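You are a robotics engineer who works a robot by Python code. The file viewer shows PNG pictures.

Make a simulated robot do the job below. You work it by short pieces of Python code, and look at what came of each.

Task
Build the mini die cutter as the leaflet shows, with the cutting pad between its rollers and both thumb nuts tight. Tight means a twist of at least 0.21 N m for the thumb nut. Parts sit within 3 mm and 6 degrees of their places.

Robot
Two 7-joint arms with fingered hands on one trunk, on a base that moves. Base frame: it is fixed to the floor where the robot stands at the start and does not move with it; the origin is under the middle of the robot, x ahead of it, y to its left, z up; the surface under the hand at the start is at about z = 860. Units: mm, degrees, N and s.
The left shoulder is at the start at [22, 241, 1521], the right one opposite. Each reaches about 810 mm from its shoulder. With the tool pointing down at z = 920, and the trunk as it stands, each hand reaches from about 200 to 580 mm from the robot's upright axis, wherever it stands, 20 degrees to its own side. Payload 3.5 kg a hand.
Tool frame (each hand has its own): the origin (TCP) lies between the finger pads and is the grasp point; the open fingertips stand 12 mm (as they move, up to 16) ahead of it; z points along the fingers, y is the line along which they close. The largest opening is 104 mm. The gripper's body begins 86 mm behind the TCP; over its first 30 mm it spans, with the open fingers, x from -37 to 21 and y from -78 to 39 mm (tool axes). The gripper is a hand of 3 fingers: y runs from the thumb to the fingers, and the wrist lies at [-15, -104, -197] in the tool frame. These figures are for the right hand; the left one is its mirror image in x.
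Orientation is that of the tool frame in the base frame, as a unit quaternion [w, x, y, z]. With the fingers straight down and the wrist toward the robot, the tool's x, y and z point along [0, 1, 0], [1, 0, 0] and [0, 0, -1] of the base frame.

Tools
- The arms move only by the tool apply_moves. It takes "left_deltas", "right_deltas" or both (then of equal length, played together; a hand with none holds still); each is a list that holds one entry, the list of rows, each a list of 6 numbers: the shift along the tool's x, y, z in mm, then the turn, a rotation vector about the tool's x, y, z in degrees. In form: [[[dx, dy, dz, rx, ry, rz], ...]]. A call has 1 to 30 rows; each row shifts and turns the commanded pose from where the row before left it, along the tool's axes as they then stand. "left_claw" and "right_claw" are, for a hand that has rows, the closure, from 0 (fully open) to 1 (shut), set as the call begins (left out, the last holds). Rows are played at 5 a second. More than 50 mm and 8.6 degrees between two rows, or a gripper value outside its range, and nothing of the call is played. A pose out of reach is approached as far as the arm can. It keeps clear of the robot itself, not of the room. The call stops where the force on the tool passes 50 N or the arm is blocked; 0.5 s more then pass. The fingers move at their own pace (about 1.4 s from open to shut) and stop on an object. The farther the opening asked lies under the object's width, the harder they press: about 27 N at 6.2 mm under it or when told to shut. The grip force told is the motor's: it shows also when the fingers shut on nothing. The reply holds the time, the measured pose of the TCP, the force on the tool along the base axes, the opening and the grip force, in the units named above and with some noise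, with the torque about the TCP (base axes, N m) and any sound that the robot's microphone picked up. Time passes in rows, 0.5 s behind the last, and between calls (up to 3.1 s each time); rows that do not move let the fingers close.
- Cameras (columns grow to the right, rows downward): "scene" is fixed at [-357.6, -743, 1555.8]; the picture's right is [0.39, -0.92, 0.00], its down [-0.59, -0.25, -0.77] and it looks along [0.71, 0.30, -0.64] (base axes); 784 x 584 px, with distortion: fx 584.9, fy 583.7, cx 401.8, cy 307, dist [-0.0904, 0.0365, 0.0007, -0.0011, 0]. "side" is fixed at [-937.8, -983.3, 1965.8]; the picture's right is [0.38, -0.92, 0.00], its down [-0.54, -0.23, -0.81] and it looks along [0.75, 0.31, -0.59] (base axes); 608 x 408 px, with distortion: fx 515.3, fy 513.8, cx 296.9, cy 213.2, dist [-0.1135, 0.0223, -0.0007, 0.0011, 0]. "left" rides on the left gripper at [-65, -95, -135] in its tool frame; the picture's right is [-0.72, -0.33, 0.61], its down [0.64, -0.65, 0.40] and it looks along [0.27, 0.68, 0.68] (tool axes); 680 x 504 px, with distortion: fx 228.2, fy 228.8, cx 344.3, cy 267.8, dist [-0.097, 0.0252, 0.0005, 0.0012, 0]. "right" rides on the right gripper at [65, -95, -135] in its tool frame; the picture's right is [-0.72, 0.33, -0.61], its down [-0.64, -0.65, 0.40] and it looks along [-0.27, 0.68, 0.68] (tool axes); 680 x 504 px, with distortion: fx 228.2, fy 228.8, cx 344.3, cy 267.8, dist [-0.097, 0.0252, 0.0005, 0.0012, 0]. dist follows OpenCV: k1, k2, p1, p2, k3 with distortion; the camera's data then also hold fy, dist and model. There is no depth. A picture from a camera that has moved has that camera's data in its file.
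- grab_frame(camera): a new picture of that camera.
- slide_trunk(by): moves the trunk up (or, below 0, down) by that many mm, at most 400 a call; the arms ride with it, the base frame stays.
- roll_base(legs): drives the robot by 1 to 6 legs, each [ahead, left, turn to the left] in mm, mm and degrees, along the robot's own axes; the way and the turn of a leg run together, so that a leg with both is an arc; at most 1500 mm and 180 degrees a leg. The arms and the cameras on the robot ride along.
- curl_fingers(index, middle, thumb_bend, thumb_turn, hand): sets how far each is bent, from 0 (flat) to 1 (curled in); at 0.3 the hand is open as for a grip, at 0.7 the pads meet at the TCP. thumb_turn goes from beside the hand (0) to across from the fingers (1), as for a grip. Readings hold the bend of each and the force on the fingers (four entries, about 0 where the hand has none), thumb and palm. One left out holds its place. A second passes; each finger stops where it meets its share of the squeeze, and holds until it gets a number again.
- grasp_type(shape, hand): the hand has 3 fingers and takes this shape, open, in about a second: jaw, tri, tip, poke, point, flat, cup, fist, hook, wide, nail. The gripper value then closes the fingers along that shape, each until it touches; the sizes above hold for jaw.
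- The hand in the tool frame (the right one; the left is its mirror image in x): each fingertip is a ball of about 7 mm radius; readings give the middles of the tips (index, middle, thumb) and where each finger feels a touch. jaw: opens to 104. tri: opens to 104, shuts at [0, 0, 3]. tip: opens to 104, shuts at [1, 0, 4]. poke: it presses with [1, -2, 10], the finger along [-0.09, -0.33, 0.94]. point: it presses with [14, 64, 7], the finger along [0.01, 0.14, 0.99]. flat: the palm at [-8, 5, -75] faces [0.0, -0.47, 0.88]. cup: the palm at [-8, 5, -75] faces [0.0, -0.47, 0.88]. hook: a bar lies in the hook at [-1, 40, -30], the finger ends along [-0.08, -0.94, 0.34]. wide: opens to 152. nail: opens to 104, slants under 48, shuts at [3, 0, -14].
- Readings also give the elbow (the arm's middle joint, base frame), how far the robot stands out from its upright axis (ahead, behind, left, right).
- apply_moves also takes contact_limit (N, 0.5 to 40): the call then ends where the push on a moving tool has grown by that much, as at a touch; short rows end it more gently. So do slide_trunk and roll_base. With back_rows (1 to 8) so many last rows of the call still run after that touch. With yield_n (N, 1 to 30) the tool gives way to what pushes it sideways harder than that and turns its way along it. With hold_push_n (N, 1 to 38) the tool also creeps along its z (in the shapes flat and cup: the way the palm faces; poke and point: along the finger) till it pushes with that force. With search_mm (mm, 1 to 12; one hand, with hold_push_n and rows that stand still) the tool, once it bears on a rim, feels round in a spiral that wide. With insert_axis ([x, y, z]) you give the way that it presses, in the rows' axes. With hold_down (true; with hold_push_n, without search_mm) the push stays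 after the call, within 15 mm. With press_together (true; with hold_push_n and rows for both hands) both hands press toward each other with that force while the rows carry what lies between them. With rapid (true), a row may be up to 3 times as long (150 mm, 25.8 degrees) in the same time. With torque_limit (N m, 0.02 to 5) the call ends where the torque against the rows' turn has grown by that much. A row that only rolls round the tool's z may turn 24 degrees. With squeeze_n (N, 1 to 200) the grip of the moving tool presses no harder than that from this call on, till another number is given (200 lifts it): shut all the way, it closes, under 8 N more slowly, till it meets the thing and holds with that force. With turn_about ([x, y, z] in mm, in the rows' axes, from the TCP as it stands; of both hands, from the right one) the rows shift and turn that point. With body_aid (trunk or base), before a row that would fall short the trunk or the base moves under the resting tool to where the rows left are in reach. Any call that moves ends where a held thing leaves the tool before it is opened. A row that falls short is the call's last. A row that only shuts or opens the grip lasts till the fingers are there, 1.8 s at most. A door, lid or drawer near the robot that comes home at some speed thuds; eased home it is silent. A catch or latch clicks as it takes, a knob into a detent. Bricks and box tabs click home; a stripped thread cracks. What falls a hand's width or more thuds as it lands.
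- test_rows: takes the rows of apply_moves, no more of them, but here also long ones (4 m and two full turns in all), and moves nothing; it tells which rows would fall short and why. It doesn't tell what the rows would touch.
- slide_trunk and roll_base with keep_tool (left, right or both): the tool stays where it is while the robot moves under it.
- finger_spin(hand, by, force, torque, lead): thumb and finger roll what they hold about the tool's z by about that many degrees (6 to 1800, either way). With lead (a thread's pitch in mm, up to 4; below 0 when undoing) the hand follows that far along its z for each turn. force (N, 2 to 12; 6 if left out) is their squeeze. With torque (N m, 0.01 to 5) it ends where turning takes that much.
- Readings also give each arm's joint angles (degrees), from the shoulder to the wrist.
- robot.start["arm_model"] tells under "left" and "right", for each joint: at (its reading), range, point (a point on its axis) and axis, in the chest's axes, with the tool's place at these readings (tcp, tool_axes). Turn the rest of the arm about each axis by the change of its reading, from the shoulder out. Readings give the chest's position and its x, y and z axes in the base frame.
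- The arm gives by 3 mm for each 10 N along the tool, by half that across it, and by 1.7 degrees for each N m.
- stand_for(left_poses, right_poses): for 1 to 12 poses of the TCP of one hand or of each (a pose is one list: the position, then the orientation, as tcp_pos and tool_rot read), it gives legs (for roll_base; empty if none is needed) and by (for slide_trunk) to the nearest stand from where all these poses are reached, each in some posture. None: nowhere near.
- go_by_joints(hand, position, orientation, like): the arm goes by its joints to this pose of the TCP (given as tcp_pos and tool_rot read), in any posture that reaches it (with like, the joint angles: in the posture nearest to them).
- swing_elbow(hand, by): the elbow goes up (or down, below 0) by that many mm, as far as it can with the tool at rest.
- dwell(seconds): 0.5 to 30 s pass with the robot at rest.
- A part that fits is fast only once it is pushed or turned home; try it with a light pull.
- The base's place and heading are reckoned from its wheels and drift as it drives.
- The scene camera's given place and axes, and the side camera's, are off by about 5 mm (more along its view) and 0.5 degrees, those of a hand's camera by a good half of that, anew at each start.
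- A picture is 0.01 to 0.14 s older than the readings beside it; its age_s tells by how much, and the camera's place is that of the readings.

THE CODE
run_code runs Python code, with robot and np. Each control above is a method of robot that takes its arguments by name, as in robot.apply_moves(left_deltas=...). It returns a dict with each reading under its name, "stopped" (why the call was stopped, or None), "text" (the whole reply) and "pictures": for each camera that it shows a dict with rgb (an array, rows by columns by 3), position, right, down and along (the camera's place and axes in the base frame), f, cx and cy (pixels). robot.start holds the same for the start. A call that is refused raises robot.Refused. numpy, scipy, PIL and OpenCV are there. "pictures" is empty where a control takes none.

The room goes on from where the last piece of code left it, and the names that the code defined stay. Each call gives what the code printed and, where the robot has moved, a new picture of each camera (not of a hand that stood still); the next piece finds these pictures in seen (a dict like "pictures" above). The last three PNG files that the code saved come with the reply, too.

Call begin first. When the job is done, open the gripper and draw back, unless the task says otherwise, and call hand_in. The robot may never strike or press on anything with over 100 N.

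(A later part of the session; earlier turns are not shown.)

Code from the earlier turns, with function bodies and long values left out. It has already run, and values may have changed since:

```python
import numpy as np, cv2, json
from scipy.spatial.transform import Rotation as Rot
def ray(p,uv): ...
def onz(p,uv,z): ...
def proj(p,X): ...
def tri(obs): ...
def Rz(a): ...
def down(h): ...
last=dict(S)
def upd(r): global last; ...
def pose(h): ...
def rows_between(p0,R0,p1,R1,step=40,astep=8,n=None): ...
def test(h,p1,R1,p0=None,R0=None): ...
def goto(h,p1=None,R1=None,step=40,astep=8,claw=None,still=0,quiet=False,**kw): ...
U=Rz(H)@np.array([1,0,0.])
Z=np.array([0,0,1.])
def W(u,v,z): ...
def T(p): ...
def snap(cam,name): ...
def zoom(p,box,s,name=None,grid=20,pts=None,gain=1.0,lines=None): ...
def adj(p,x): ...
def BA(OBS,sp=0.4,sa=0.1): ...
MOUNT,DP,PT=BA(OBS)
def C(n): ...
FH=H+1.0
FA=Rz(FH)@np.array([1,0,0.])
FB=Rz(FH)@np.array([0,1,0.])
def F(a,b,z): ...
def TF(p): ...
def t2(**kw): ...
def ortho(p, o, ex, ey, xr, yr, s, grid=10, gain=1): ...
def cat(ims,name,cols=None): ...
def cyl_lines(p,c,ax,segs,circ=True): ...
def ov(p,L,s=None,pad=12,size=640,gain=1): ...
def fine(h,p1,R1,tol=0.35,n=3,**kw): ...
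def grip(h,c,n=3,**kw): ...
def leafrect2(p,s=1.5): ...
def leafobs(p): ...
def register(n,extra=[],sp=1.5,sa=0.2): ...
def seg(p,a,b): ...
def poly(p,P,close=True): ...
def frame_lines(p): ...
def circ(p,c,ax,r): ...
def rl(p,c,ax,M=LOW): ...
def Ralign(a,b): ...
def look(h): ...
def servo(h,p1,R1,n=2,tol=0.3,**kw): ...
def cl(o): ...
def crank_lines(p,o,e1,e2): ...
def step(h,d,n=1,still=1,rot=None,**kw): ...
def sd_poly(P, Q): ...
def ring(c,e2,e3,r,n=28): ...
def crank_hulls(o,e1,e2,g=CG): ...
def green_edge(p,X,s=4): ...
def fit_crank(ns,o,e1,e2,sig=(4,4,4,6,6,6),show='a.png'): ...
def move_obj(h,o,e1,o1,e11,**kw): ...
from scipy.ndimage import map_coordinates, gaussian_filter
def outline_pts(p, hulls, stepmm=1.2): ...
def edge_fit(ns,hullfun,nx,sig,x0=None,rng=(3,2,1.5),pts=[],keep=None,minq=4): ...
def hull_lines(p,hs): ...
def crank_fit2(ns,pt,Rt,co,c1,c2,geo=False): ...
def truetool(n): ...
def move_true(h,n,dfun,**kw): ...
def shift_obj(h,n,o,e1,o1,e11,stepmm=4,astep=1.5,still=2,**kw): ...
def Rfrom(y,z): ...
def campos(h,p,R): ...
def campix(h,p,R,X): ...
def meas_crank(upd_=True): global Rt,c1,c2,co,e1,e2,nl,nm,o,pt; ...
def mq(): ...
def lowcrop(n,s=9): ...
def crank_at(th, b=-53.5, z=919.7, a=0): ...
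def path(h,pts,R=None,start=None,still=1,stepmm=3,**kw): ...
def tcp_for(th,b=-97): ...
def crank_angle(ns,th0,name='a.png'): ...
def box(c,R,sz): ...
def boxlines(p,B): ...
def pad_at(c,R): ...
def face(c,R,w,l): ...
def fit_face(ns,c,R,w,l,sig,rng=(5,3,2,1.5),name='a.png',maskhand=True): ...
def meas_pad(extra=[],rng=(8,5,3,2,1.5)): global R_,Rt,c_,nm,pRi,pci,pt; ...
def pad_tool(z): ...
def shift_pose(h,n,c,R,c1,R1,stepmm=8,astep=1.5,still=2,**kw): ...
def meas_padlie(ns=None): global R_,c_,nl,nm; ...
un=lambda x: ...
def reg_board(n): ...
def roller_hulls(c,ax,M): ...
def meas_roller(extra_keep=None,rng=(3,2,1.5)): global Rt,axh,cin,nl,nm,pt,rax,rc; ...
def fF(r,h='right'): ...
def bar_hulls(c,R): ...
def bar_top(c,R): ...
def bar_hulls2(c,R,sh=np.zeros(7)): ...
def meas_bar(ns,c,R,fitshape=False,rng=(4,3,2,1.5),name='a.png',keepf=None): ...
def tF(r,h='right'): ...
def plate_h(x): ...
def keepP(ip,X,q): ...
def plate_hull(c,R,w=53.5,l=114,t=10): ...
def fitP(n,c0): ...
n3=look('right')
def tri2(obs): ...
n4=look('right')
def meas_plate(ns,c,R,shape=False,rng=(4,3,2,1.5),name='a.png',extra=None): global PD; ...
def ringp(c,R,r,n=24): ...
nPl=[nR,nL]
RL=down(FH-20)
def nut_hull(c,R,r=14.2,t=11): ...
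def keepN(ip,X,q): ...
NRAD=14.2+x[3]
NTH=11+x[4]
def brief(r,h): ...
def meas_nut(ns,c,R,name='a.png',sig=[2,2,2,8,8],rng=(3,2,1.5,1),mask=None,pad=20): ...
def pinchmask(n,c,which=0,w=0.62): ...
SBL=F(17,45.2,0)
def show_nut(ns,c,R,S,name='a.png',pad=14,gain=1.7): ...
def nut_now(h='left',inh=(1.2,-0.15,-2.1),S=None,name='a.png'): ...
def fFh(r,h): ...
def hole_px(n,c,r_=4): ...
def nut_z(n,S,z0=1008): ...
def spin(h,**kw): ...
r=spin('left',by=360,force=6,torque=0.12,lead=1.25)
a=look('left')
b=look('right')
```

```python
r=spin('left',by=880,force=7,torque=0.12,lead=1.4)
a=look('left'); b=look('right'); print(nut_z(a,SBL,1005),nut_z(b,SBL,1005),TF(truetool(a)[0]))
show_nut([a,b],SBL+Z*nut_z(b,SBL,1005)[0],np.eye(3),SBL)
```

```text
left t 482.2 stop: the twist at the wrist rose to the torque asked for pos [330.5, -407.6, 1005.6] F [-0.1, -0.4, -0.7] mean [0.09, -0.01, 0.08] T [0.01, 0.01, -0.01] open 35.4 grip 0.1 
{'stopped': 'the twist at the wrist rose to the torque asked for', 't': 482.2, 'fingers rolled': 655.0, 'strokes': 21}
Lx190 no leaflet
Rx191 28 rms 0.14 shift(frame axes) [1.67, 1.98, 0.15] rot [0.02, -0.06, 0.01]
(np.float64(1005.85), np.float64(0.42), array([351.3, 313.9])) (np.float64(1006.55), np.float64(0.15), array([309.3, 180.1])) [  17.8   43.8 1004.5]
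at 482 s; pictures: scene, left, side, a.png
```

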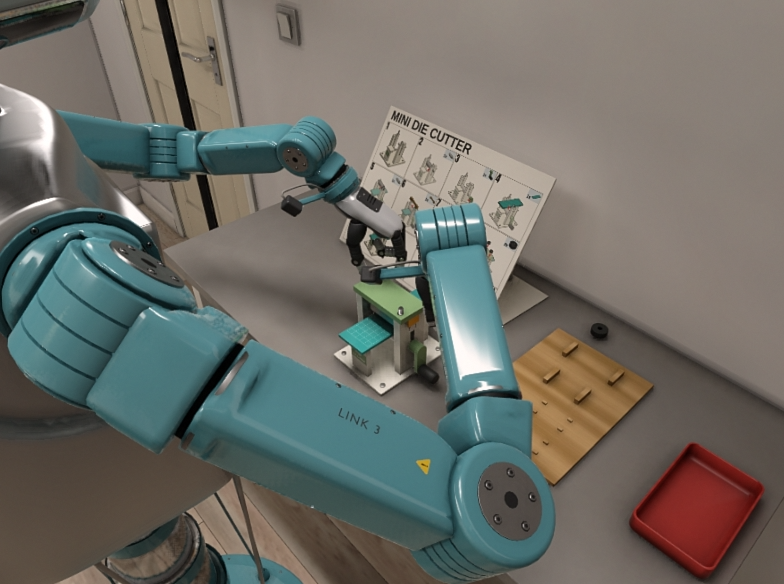

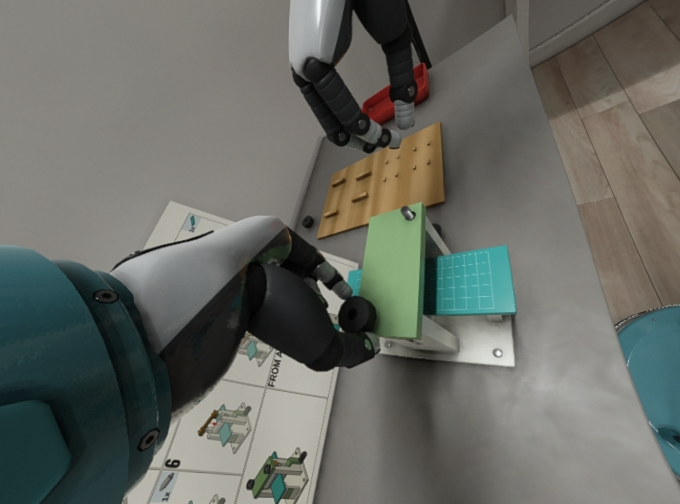

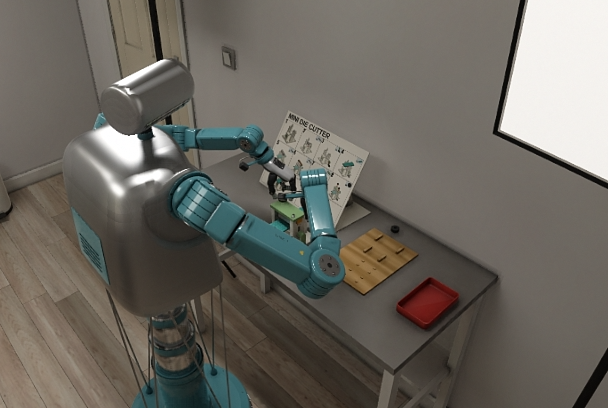

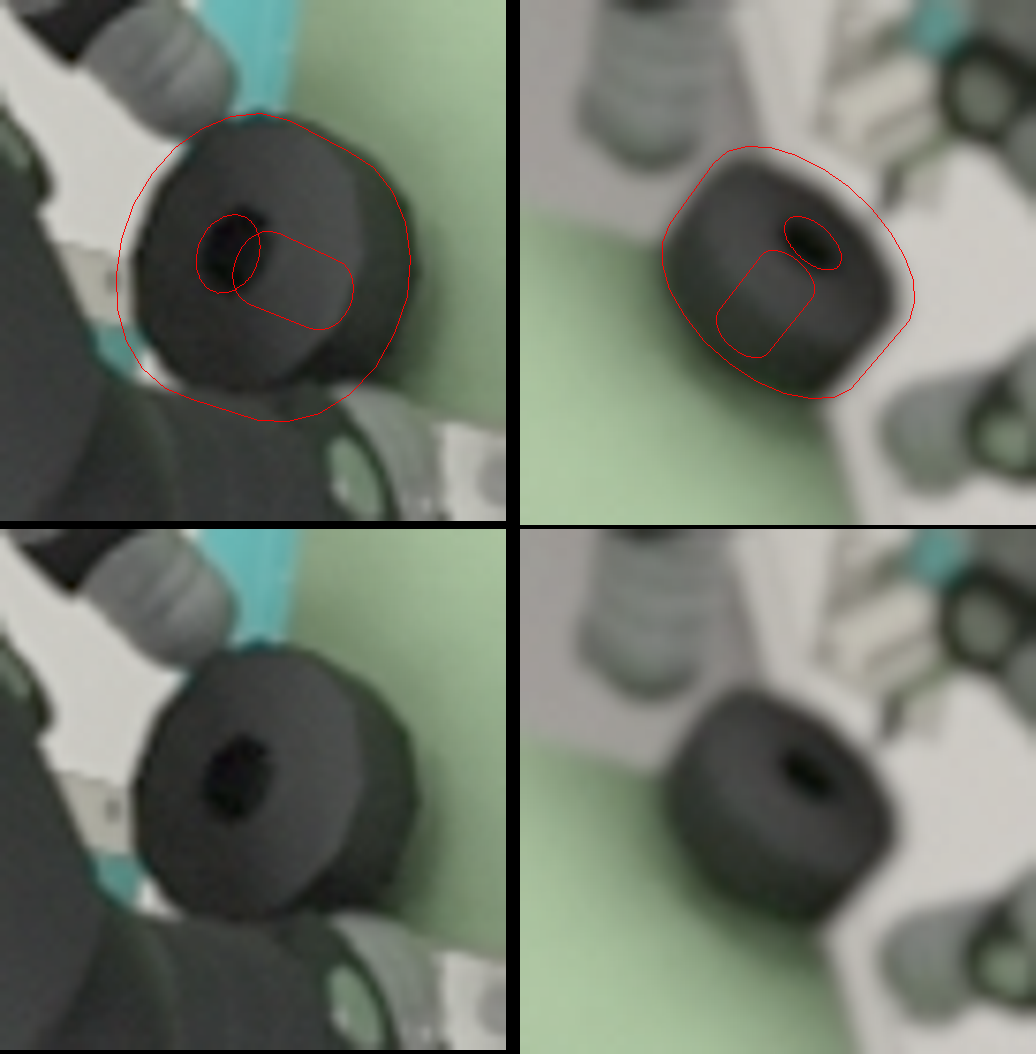

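```python
r=grip('left',cl(46),n=4)
r=step('left',Z*35,n=4,still=0,contact_limit=4); brief(r,'left')
r=goto('left',F(-54,125,1035),down(FH-35),step=20,still=2)
NRp=PT['nR']
for hd in (-30,-15,0,15,30,45):
    print(hd); print(test('right',NRp-Z*2,down(FH+hd)))
def q_of(R):
    q=Rot.from_matrix(R).as_quat(); return [float(q[3]),float(q[0]),float(q[1]),float(q[2])]
print(robot.stand_for(right_poses=[[*map(float,NRp-Z*2),*q_of(down(FH))],[*map(float,NRp+Z*60),*q_of(down(FH))]])['text'])
```

```text
left t 483.6 stop: None pos [330.4, -407.7, 1005.6] F [-0.7, 0.0, 0.4] mean [-0.09, -0.13, -0.05] T [0.0, 0.01, 0.0] open 44.7 grip 0.0 
   tips [[0.0, 30.6, 3.1], [9.4, -2.5, -47.3], [0.2, -31.9, 3.3]] ff [0.0, 0.1, 0.0, 0.0, 0.0, 0.0]
left t 485.4 stop: None pos [329.7, -405.9, 1040.2] F [0.2, -0.8, -0.2] mean None T [0.0, 0.01, -0.03] open 44.8 grip 0.1 
left t 487.2 stop: None pos [298.5, -304.9, 1034.6] F [0.6, -0.2, 0.0] mean [0.07, -0.02, 0.08] T [-0.04, -0.01, 0.02] open 44.8 grip 0.1 
   err [ 0.9 -0.8 -0.4] ang [-0.2 -0.2 -0.1]
-30
right hand would fall short: row 9, 10 (row 9: the arm is stretched; short by 38.0 mm and 7.0 degrees; the last pose is in reach with the trunk moved by -300.0 mm; with body_aid the robot looks for a place from which the rows are in reach)
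right fingertips at the last pose, as now bent (base frame): [[497.0, -761.0, 871.0], [484.0, -772.0, 871.0], [481.0, -750.0, 873.0]]
-15
right hand would fall short: row 9, 10 (row 9: the arm is stretched; short by 38.0 mm and 6.0 degrees; the last pose is in reach with the trunk moved by -250.0 mm; with body_aid the robot looks for a place from which the rows are in reach)
right fingertips at the last pose, as now bent (base frame): [[498.0, -758.0, 871.0], [488.0, -772.0, 871.0], [479.0, -751.0, 873.0]]
0
right hand would fall short: row 8, 9, 10 (row 8: the arm is stretched; short by 6.0 mm and 1.0 degrees; the last pose is in reach with the trunk moved by -250.0 mm; with body_aid the robot looks for a place from which the rows are in reach)
right fingertips at the last pose, as now bent (base frame): [[498.0, -755.0, 871.0], [492.0, -771.0, 871.0], [478.0, -753.0, 873.0]]
15
right hand would fall short: row 8, 9, 10 (row 8: the arm is stretched; short by 17.0 mm and 1.0 degrees; the last pose is in reach with the trunk moved by -300.0 mm; with body_aid the robot looks for a place from which the rows are in reach)
right fingertips at the last pose, as now bent (base frame): [[497.0, -752.0, 871.0], [496.0, -769.0, 871.0], [478.0, -755.0, 873.0]]
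30
right hand would fall short: row 8, 9, 10 (row 8: the arm is stretched; short by 31.0 mm and 1.0 degrees; the last pose is in reach with the trunk moved by -200.0 mm; with body_aid the robot looks for a place from which the rows are in reach)
right fingertips at the last pose, as now bent (base frame): [[496.0, -750.0, 871.0], [499.0, -767.0, 871.0], [478.0, -758.0, 873.0]]
45
right hand would fall short: row 7, 8, 9, 10 (row 7: the arm is stretched; short by 10.0 mm and 0.0 degrees; the last pose is in reach with the trunk moved by -300.0 mm; with body_aid the robot looks for a place from which the rows are in reach)
right fingertips at the last pose, as now bent (base frame): [[494.0, -748.0, 871.0], [501.0, -763.0, 871.0], [478.0, -760.0, 873.0]]
legs: [[150.0, 0.0, 0.0]]
by: -100.0
at 487 s; pictures: scene, left, side
```

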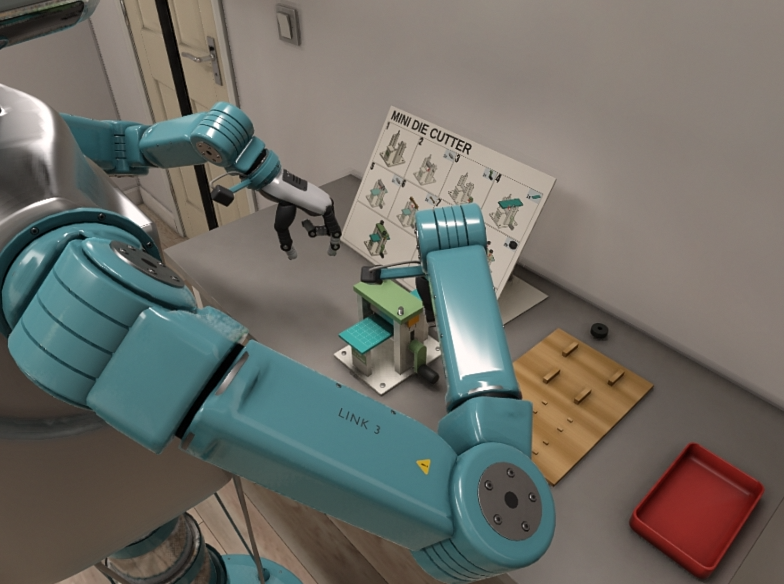

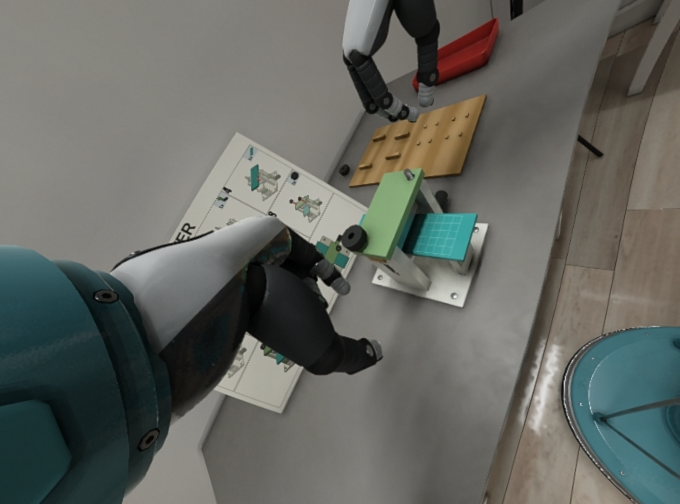

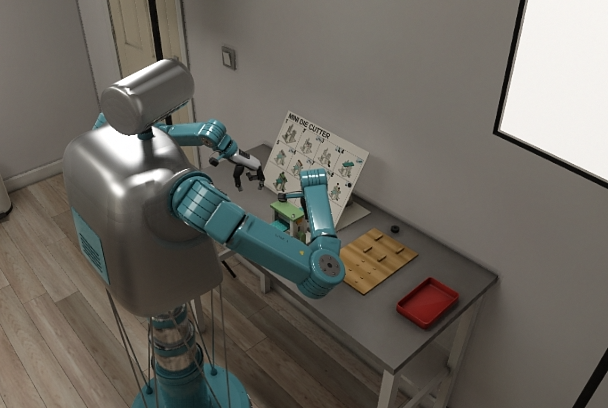

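```python
for d in (40,55,70,85):
    for hd in (-15,0):
        print(d,hd,end=': '); 
        p0,R0=pose('right'); rows=rows_between(p0,R0,NRp-Z*2-U*d,down(FH+hd),45,8)
        print(robot.test_rows(right_deltas=[rows])['text'].split('\n')[0][:170])
print(T(np.array(last['chest position'])),last['stands out'],T(np.array(last['right_elbow'])),T(np.array(last['left_elbow'])))
snap('side','Sd1'); snap('scene','Sc1')
cat([zoom(seen['side'],(110,180,510,408),2.2,grid=0,gain=1.7),zoom(seen['scene'],(0,300,480,584),1.8,grid=0,gain=1.7)],'a.png')
```

```text
40 -15: right hand would fall short: row 8 (row 8: the arm is stretched; short by 36.0 mm and 6.0 degrees; the last pose is in reach with the trunk moved by -150.0 mm; with body_
40 0: right hand would fall short: row 8 (row 8: the arm is stretched; short by 40.0 mm and 5.0 degrees; the last pose is in reach with the trunk moved by -150.0 mm; with body_
55 -15: right hand would fall short: row 8 (row 8: the arm is stretched; short by 22.0 mm and 4.0 degrees; the last pose is in reach with the trunk moved by -150.0 mm; with body_
55 0: right hand would fall short: row 8 (row 8: the arm is stretched; short by 25.0 mm and 3.0 degrees; the last pose is in reach with the trunk moved by -150.0 mm; with body_
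70 -15: right hand would fall short: row 8 (row 8: the arm is stretched; short by 8.0 mm and 1.0 degrees; the last pose is in reach with the trunk moved by -100.0 mm; with body_a
70 0: right hand would fall short: row 7 (row 7: the arm is stretched; short by 10.0 mm and 1.0 degrees; the last pose is in reach with the trunk moved by -100.0 mm; with body_
85 -15: every row is in reach
85 0: every row is in reach
[  22.  -233.  1301.9] [488.0, 240.0, 483.0, 521.0] [ 199.7 -676.7 1146.4] [ 241.2  179.3 1151.4]
at 487 s; pictures: scene, side, a.png
```

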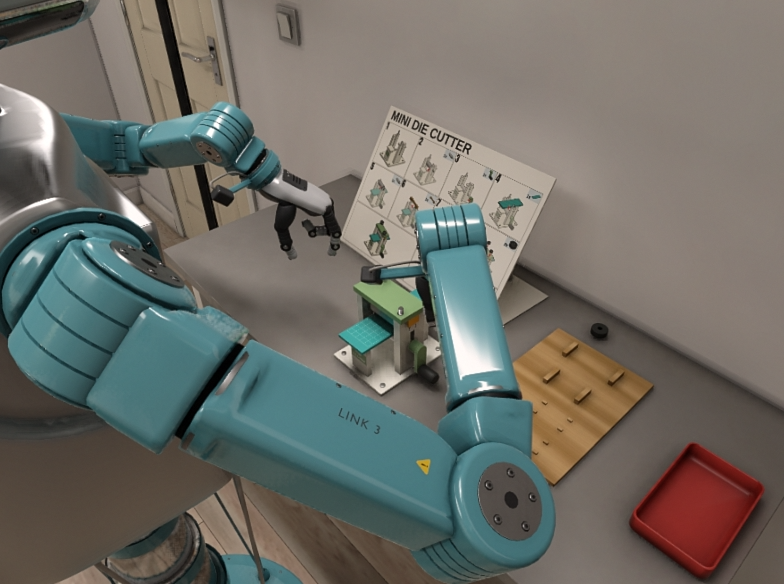

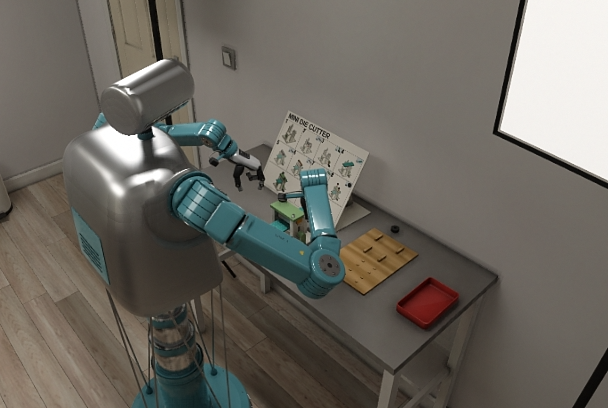

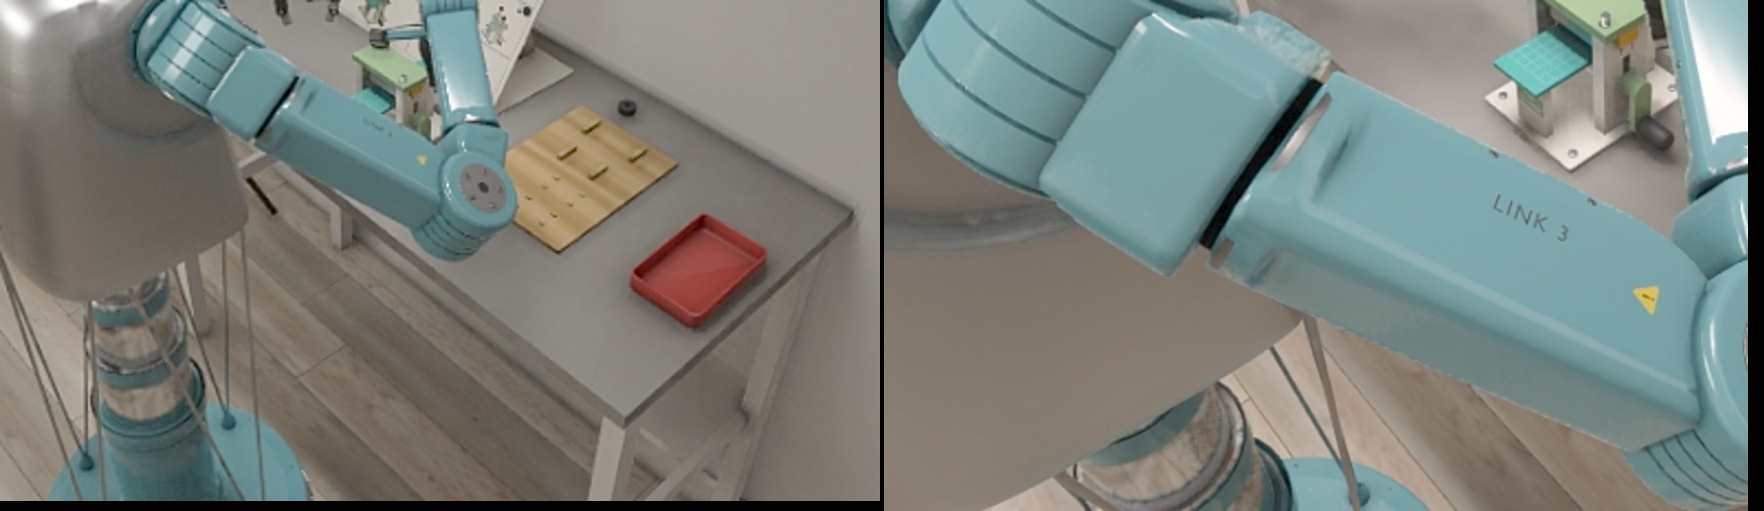

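```python
for nm_,uvs in [('side',[(222,276),(220,284),(212,240)]),('scene',[(231,472),(215,430)])]:
    for uv in uvs:
        o,d=ray(seen[nm_],uv); o_=T(o); d_=T(o+d*100)-o_
        print(nm_,uv,[np.round(o_+d_*(v-o_[1])/d_[1]).tolist() for v in (-400,-350,-233)])
p=seen['side']; L=[proj(p,np.array([W(u,v,860) for v in np.linspace(-420,-50,10)])) for u in (100,150,200,297)]
zoom(p,(60,150,400,408),3,grid=0,gain=1.5,lines=L).save('a.png')
```

```text
side (222, 276) [[102.0, -400.0, 1015.0], [132.0, -350.0, 961.0], [203.0, -233.0, 836.0]]
side (220, 284) [[93.0, -400.0, 991.0], [122.0, -350.0, 936.0], [192.0, -233.0, 807.0]]
side (212, 240) [[85.0, -400.0, 1149.0], [115.0, -350.0, 1103.0], [183.0, -233.0, 995.0]]
scene (231, 472) [[106.0, -400.0, 983.0], [119.0, -350.0, 916.0], [151.0, -233.0, 758.0]]
scene (215, 430) [[104.0, -400.0, 1062.0], [117.0, -350.0, 1004.0], [148.0, -233.0, 868.0]]
at 487 s; pictures: a.png
```

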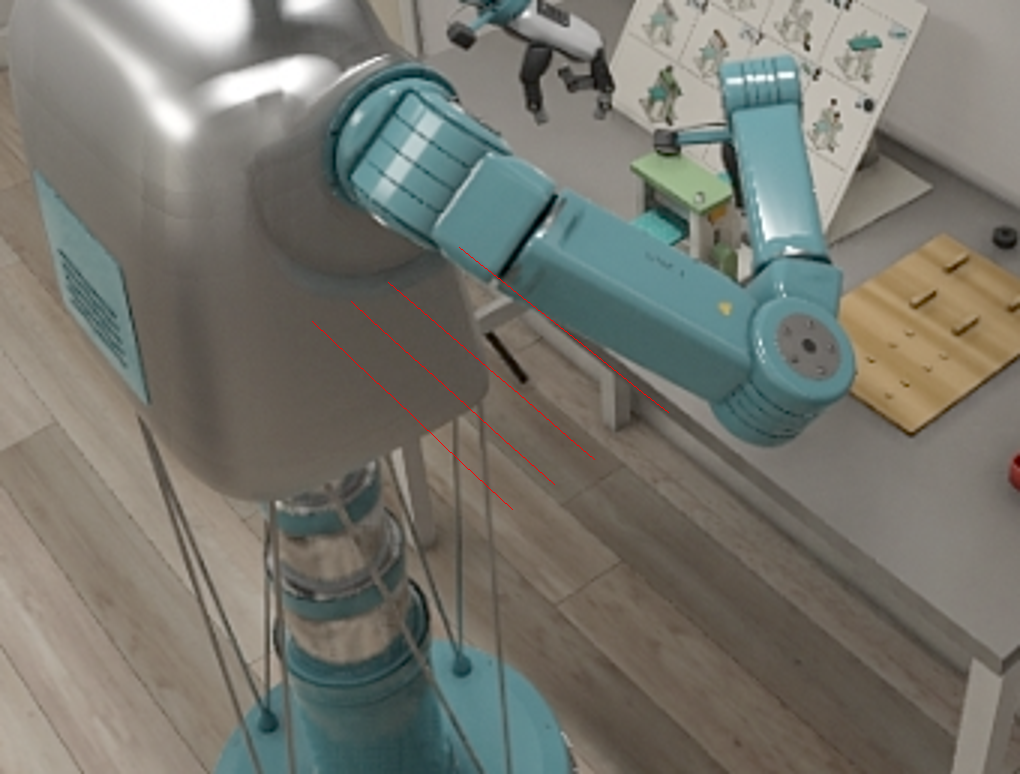

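```python
for n,uvs in [(n3,[(200,92),(280,172),(340,218)]),(n4,[(200,64),(300,172)])]:
    print([T(onz(C(n),uv,860)).round().tolist() for uv in uvs])
print('leaflet edge',T(onz(C(nPl[0]),(298,302),860)))
r=goto('right',W(500,-500,1010),down(FH+10),step=25)
r=upd(robot.grasp_type(shape='tip',hand='right')); print(r['right_fingertips'])
r=upd(robot.roll_base(legs=[[100,0,0]])); print(r['stopped'],r['robot x, y, heading'],r.get('heard'))
print(T(pose('right')[0]),T(pose('left')[0]))
lA=look('left'); rA=look('right')
print(test('right',NRp-Z*2,down(FH+10)))
```

```text
[[821.0, -272.0, 860.0], [816.0, -397.0, 860.0], [834.0, -488.0, 860.0]]
[[832.0, -257.0, 860.0], [817.0, -414.0, 860.0]]
leaflet edge [ 591.3 -350.   860. ]
right t 488.9 stop: None pos [243.5, -664.9, 1008.7] F [0.2, -0.2, -0.3] mean None T [0.0, 0.01, -0.01] open 12.5 grip 4.4 
   err [ 1.7 -0.4 -1.3] ang [-0.2 -0.1  0.2]
[[1.7, 54.9, 4.0], [-9.0, -4.1, -46.4], [-0.5, -58.2, 2.4]]
None [-7.8, -254.3, -25.2] None
[ 602.3 -499.4 1008.4] [ 500.1 -149.1 1035. ]
Lx192 16 rms 0.05 shift(frame axes) [-1.06, -0.45, -0.84] rot [-0.01, 0.13, 0.09]
Rx193 24 rms 0.11 shift(frame axes) [0.79, 0.04, -1.47] rot [0.1, -0.08, 0.03]
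every row is in reach
right fingertips at the last pose, as now bent (base frame): [[539.0, -771.0, 872.0], [478.0, -765.0, 922.0], [426.0, -742.0, 873.0]]
at 494 s; pictures: scene, right, left, side
```

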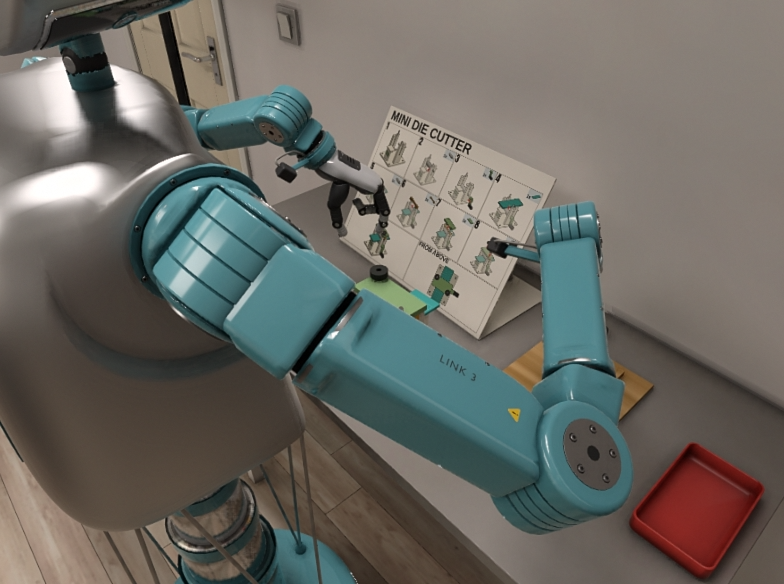

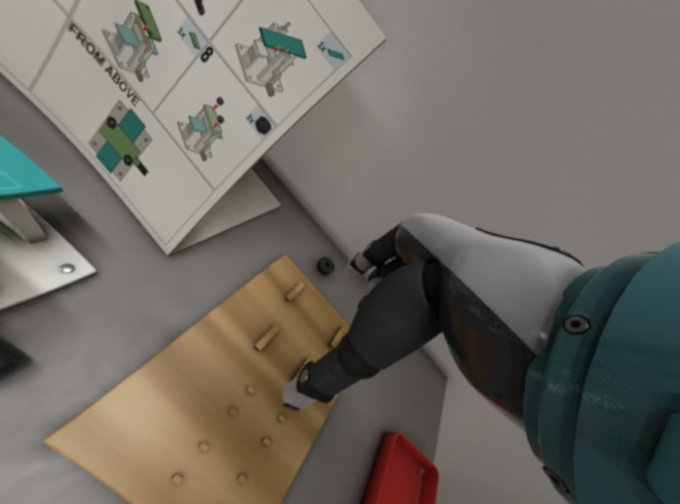

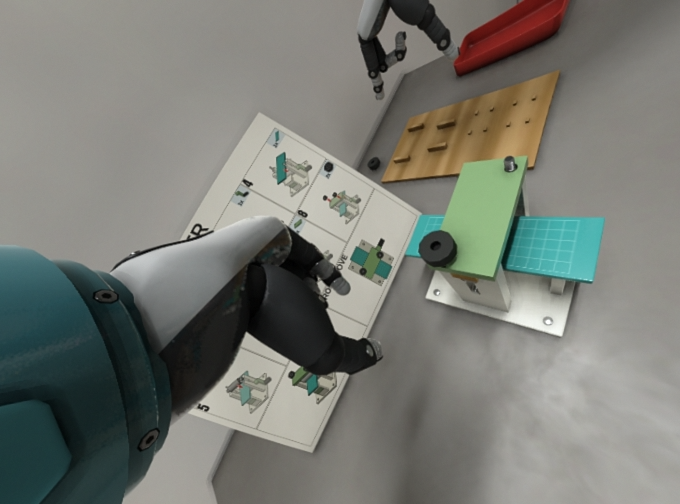

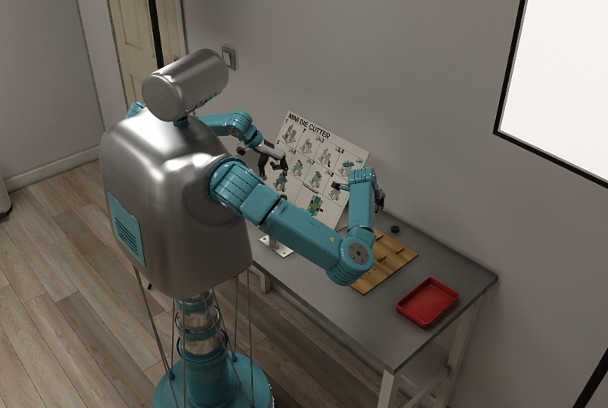

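```python
RR=down(FH+10)
r=goto('right',W(690,-495,960),RR,step=20,claw=cl(44),still=3); print(r['right_fingertips'])
rB=look('right'); lB=look('left')
cat([zoom(C('Rx138'),(520,90,590,150),8,grid=10),zoom(seen['scene'],(260,0,320,55),9,grid=10),zoom(C('Rx140'),(500,110,565,165),8,grid=10)],'a.png')
p=C(lB); pt,Rt=truetool(rB)
L=[proj(p,np.array([pt+Rt@np.array([0,y,z]) for z in (10,-120)])) for y in (0,30,40,50,60)]
ov(p,L,pad=30,size=800,gain=1.4).save('b.png')
```

```text
right t 497.6 stop: None pos [415.8, -740.1, 960.0] F [0.0, 0.5, 0.0] mean [0.51, -0.19, -0.21] T [-0.01, -0.01, 0.01] open 43.4 grip 0.0 
   err [-0.4  0.1  0. ] ang [-0.2 -0.1  0. ]
[[0.1, 29.0, 3.9], [-9.3, -4.1, -46.7], [0.2, -30.0, 3.3]]
Rx194 4 rms 0.12 shift(frame axes) [-0.68, 0.03, 1.06] rot [0.05, 0.07, -0.07]
Lx195 16 rms 0.06 shift(frame axes) [-0.44, -0.24, 0.35] rot [0.04, 0.01, 0.03]
at 498 s; pictures: scene, right, side, a.png, b.png
```

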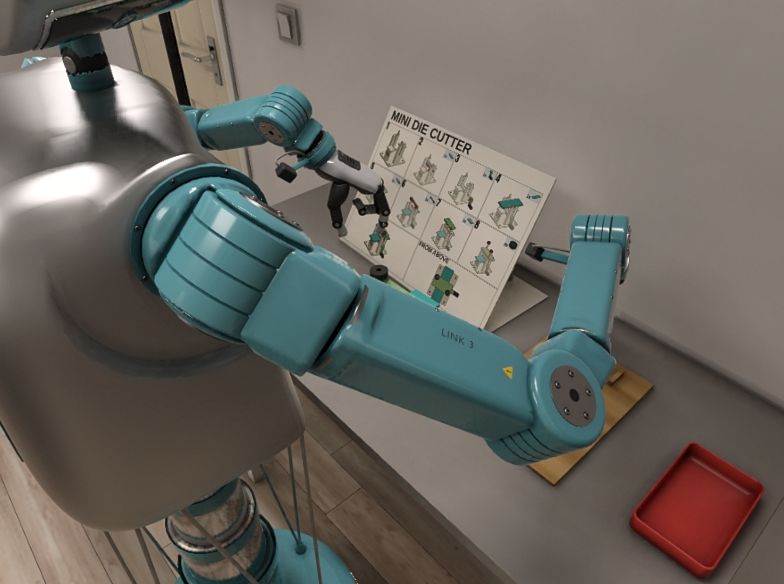

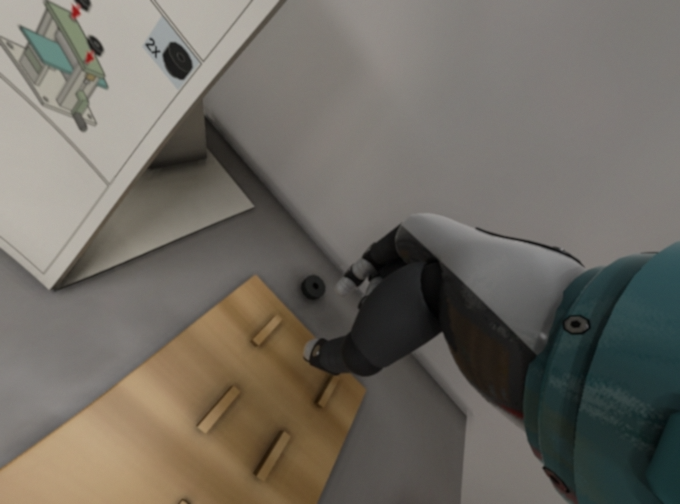

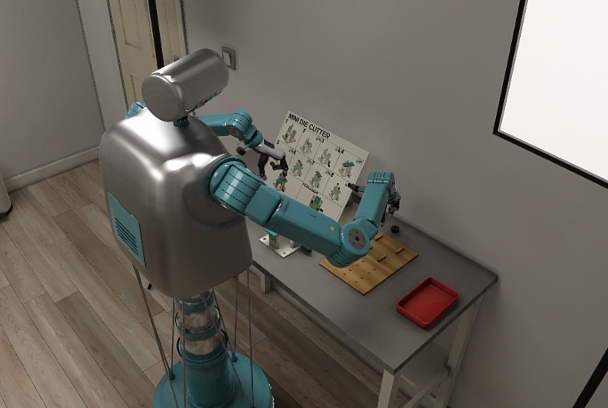

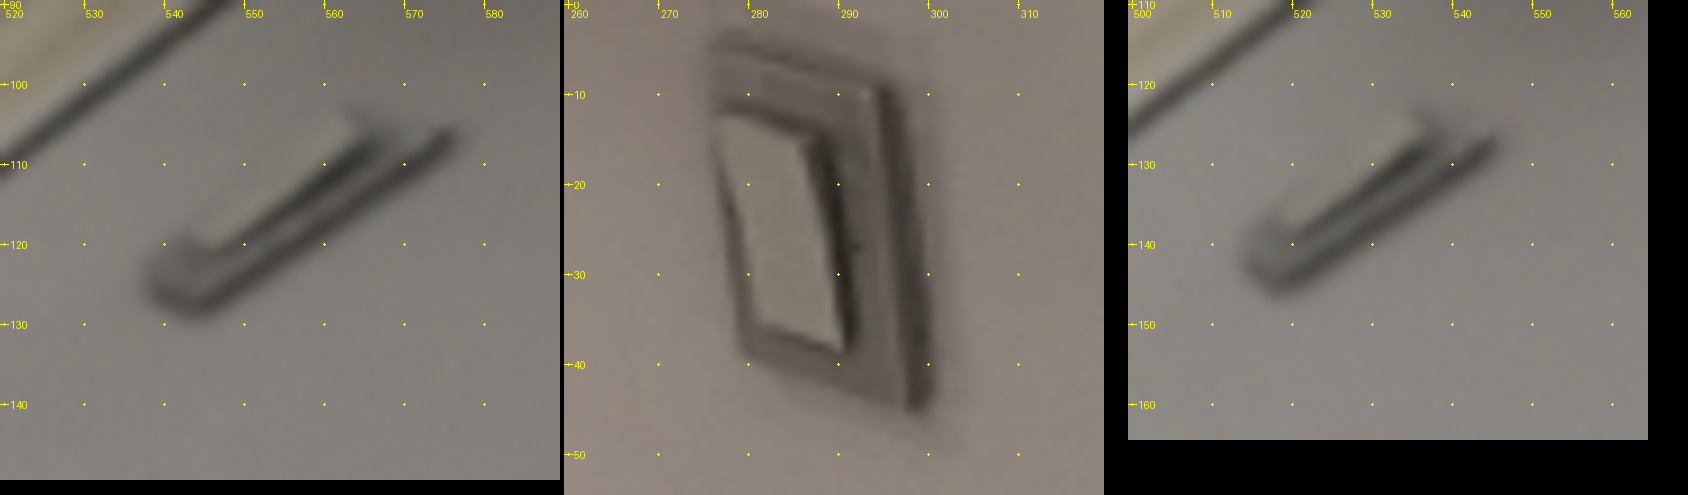

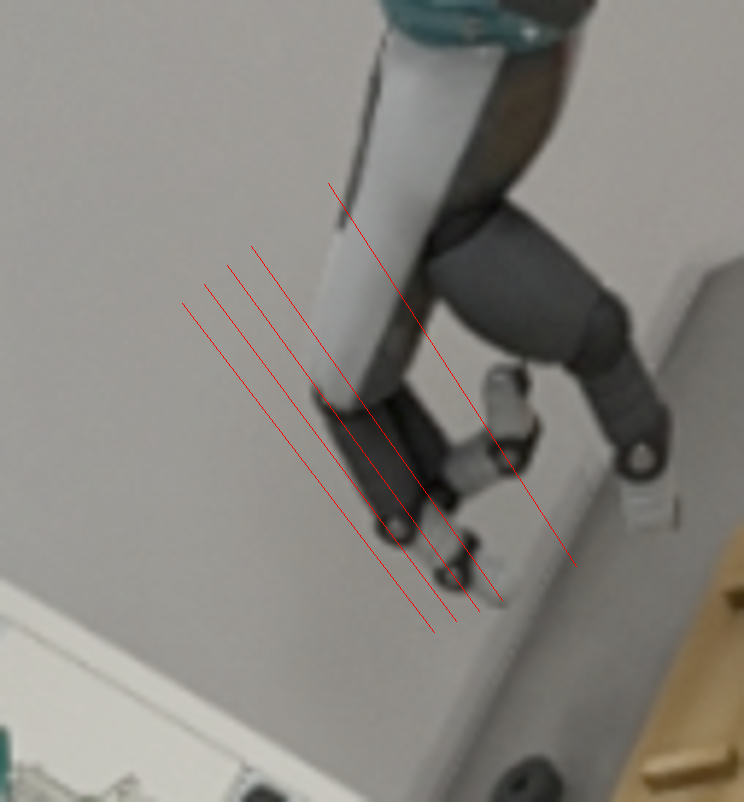

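```python
sc=seen['scene']
for o in [[(C('Rx138'),(576.5,106.8)),(sc,(297.5,9)),(C('Rx140'),(546,128))],[(C('Rx138'),(543.5,129.5)),(sc,(300,46)),(C('Rx140'),(518.7,146.7))]]:
    X,e=tri(o); print(T(X),e)
p=C(rB); print([T(onz(p,uv,860)).round().tolist() for uv in [(465,415),(440,392),(300,215),(240,155)]])
q=hole_px(rB,NRp); print(q,T(onz(p,q,875.3)))
for hd in (10,20,30): print(hd,test('right',NRp-Z*2,down(FH+hd)))
```

```text
[ 809.6  469.2 1233.8] [4.7, 6.5, 2.0]
[ 811.5  474.4 1146.5] [3.7, 4.8, 1.4]
[[832.0, -839.0, 860.0], [822.0, -759.0, 860.0], [840.0, -393.0, 860.0], [825.0, -275.0, 860.0]]
[315.2 285.5] [ 761.9 -480.3  875.3]
10 every row is in reach
right fingertips at the last pose, as now bent (base frame): [[513.0, -764.0, 871.0], [479.0, -765.0, 922.0], [456.0, -750.0, 872.0]]
20 every row is in reach
right fingertips at the last pose, as now bent (base frame): [[513.0, -759.0, 871.0], [480.0, -766.0, 922.0], [455.0, -755.0, 872.0]]
30 right hand would fall short: row 3 (row 3: the arm is stretched; short by 5.0 mm and 1.0 degrees; the last pose is in reach with the trunk moved by -100.0 mm; with body_aid the robot looks for a place from which the rows are in reach)
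right fingertips at the last pose, as now bent (base frame): [[513.0, -754.0, 871.0], [482.0, -766.0, 922.0], [455.0, -760.0, 872.0]]
at 498 s; pictures: scene, side
```

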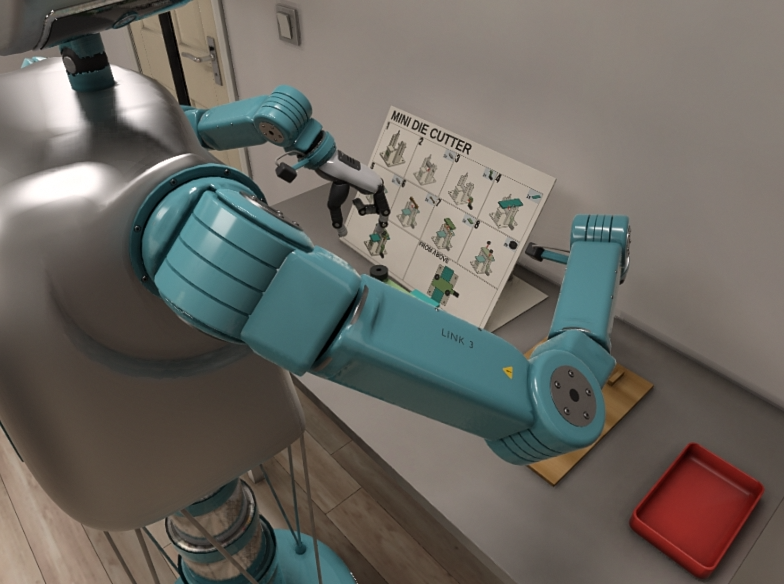

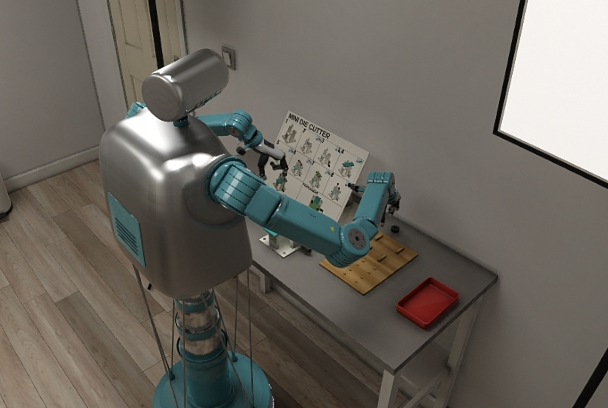

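```python
RR=down(FH+20); NR2=W(761.3,-480.8,875.2)
r=goto('right',NR2+Z*45-U*25,RR,step=15,claw=cl(40))
r=goto('right',NR2+Z*16,RR,step=5,still=3,contact_limit=3); print(r['right_fingertips'])
rC=look('right'); lC=look('left')
def nut_on_table(n,c):
    q=hole_px(n,c); return onz(C(n),q,875.2)
cN=nut_on_table(rC,NR2); pt,Rt=truetool(rC); print(T(cN),'in tool',(cN-pt)@Rt,np.degrees(Rot.from_matrix(Rt@RR.T).as_rotvec()))
cat([ov(C(n),hull_lines(C(n),nut_hull(cN,np.eye(3),NRAD,NTH))+poly(C(n),ringp(cN,np.eye(3),4)),pad=pd,size=700,gain=1.8) for n,pd in ((rC,25),(lC,40))],'a.png')
```

```text
right t 499.1 stop: None pos [463.5, -745.4, 921.1] F [-0.6, -0.4, -0.3] mean None T [0.03, -0.03, -0.02] open 40.2 grip 0.0 
   err [-0.6  1.5  0.9] ang [ 0.   0.2 -0.2]
right t 501.5 stop: None pos [486.4, -757.3, 891.0] F [-0.8, -0.7, -0.3] mean [0.01, -0.19, 0.33] T [0.02, -0.03, 0.0] open 40.2 grip 0.1 
   err [-0.4  0.2 -0.2] ang [0.2 0.2 0.2]
[[-0.9, 27.5, 3.6], [-9.3, -4.1, -46.7], [0.1, -27.6, 3.2]]
Rx196 no leaflet
Lx197 16 rms 0.05 shift(frame axes) [-0.42, -0.23, 0.35] rot [0.04, 0.01, 0.04]
[ 760.5 -482.   875.2] in tool [-0.  -0.6 16.3] [0.  0.2 0.1]
at 502 s; pictures: scene, right, side, a.png
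```

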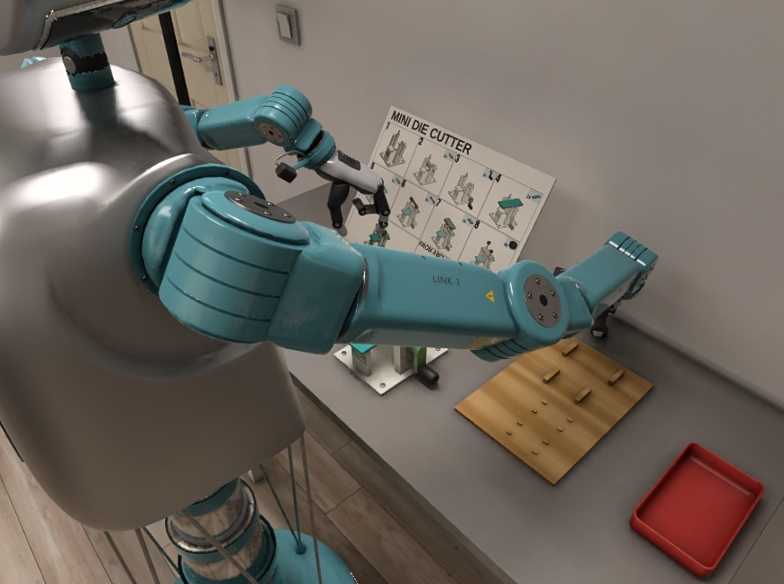

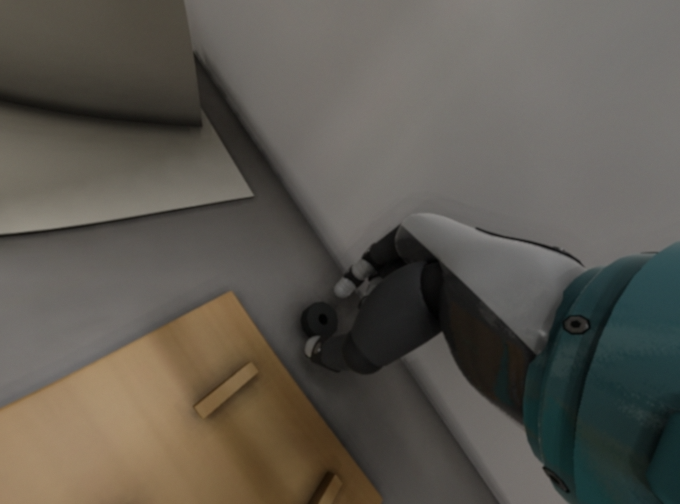

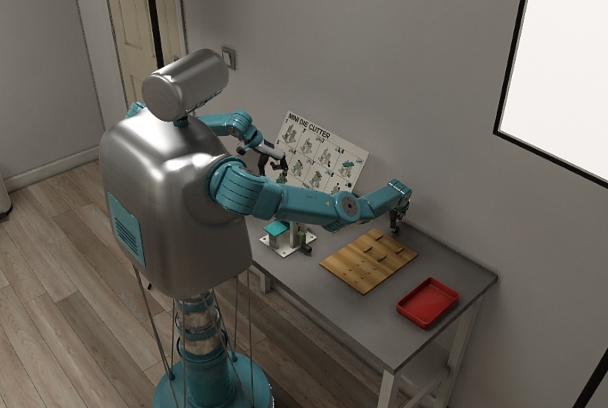

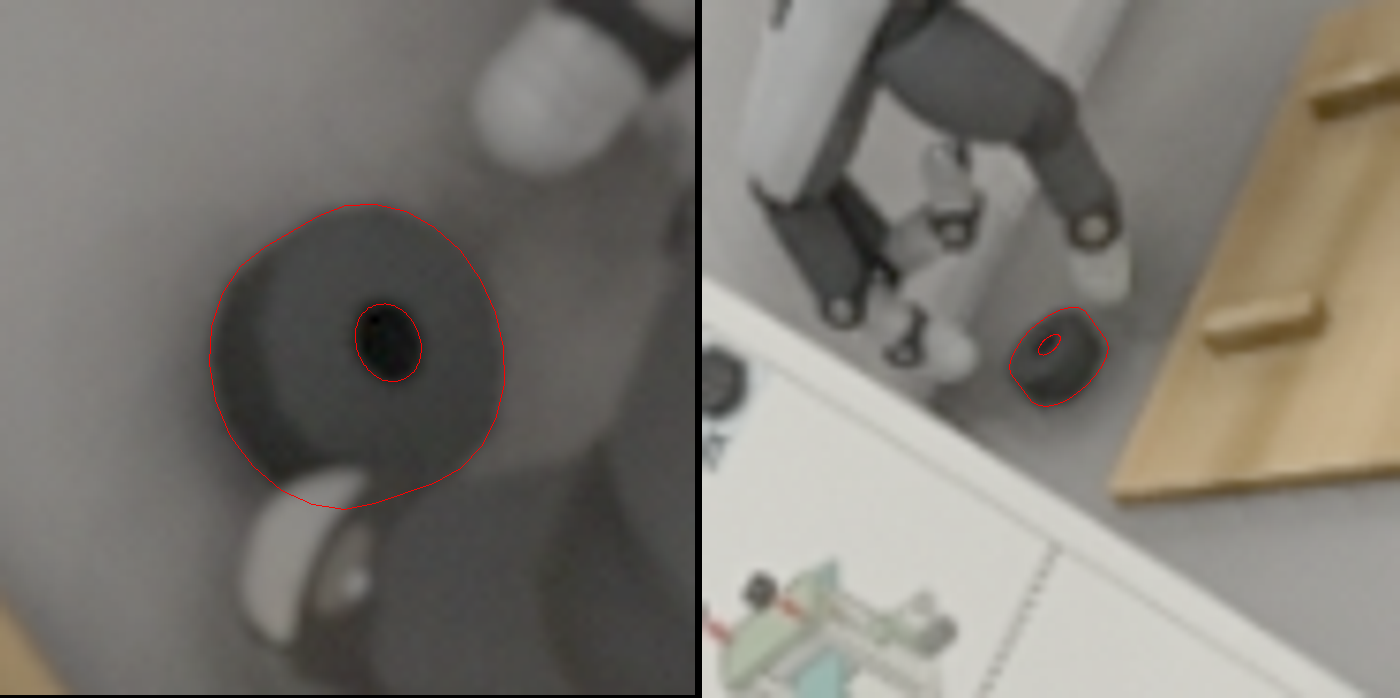

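```python
r=step('right',cN-Z*1.5-pt,n=5,still=3,contact_limit=3); brief(r,'right')
rD=look('right'); lD=look('left'); pt,Rt=truetool(rD)
q=hole_px(rD,cN); cN2=onz(C(rD),q,875.2); print('in tool',(cN2-pt)@Rt,r['right_fingertips'])
tips=[pt+Rt@np.array(t) for t in r['right_fingertips']]
cat([ov(C(n),hull_lines(C(n),nut_hull(cN2,np.eye(3),NRAD,NTH))+[proj(C(n),ringp(t,np.c_[C(n)['right'],C(n)['down'],C(n)['along']],7)) for t in (tips[0],tips[2])],pad=pd,size=700,gain=1.8) for n,pd in ((rD,15),(lD,10))],'a.png')
```

```text
right t 503.3 stop: None pos [487.0, -759.3, 873.9] F [-0.6, -0.1, -0.1] mean [-0.14, 0.14, -0.35] T [-0.01, 0.01, -0.01] open 40.2 grip 0.1 
Rx198 no leaflet
Lx199 16 rms 0.05 shift(frame axes) [-0.4, -0.27, 0.35] rot [0.04, 0.01, 0.04]
in tool [ 0.1 -0.1 -0.7] [[-0.9, 27.5, 3.6], [-9.3, -4.1, -46.7], [0.1, -27.6, 3.2]]
at 503 s; pictures: scene, right, side, a.png
```

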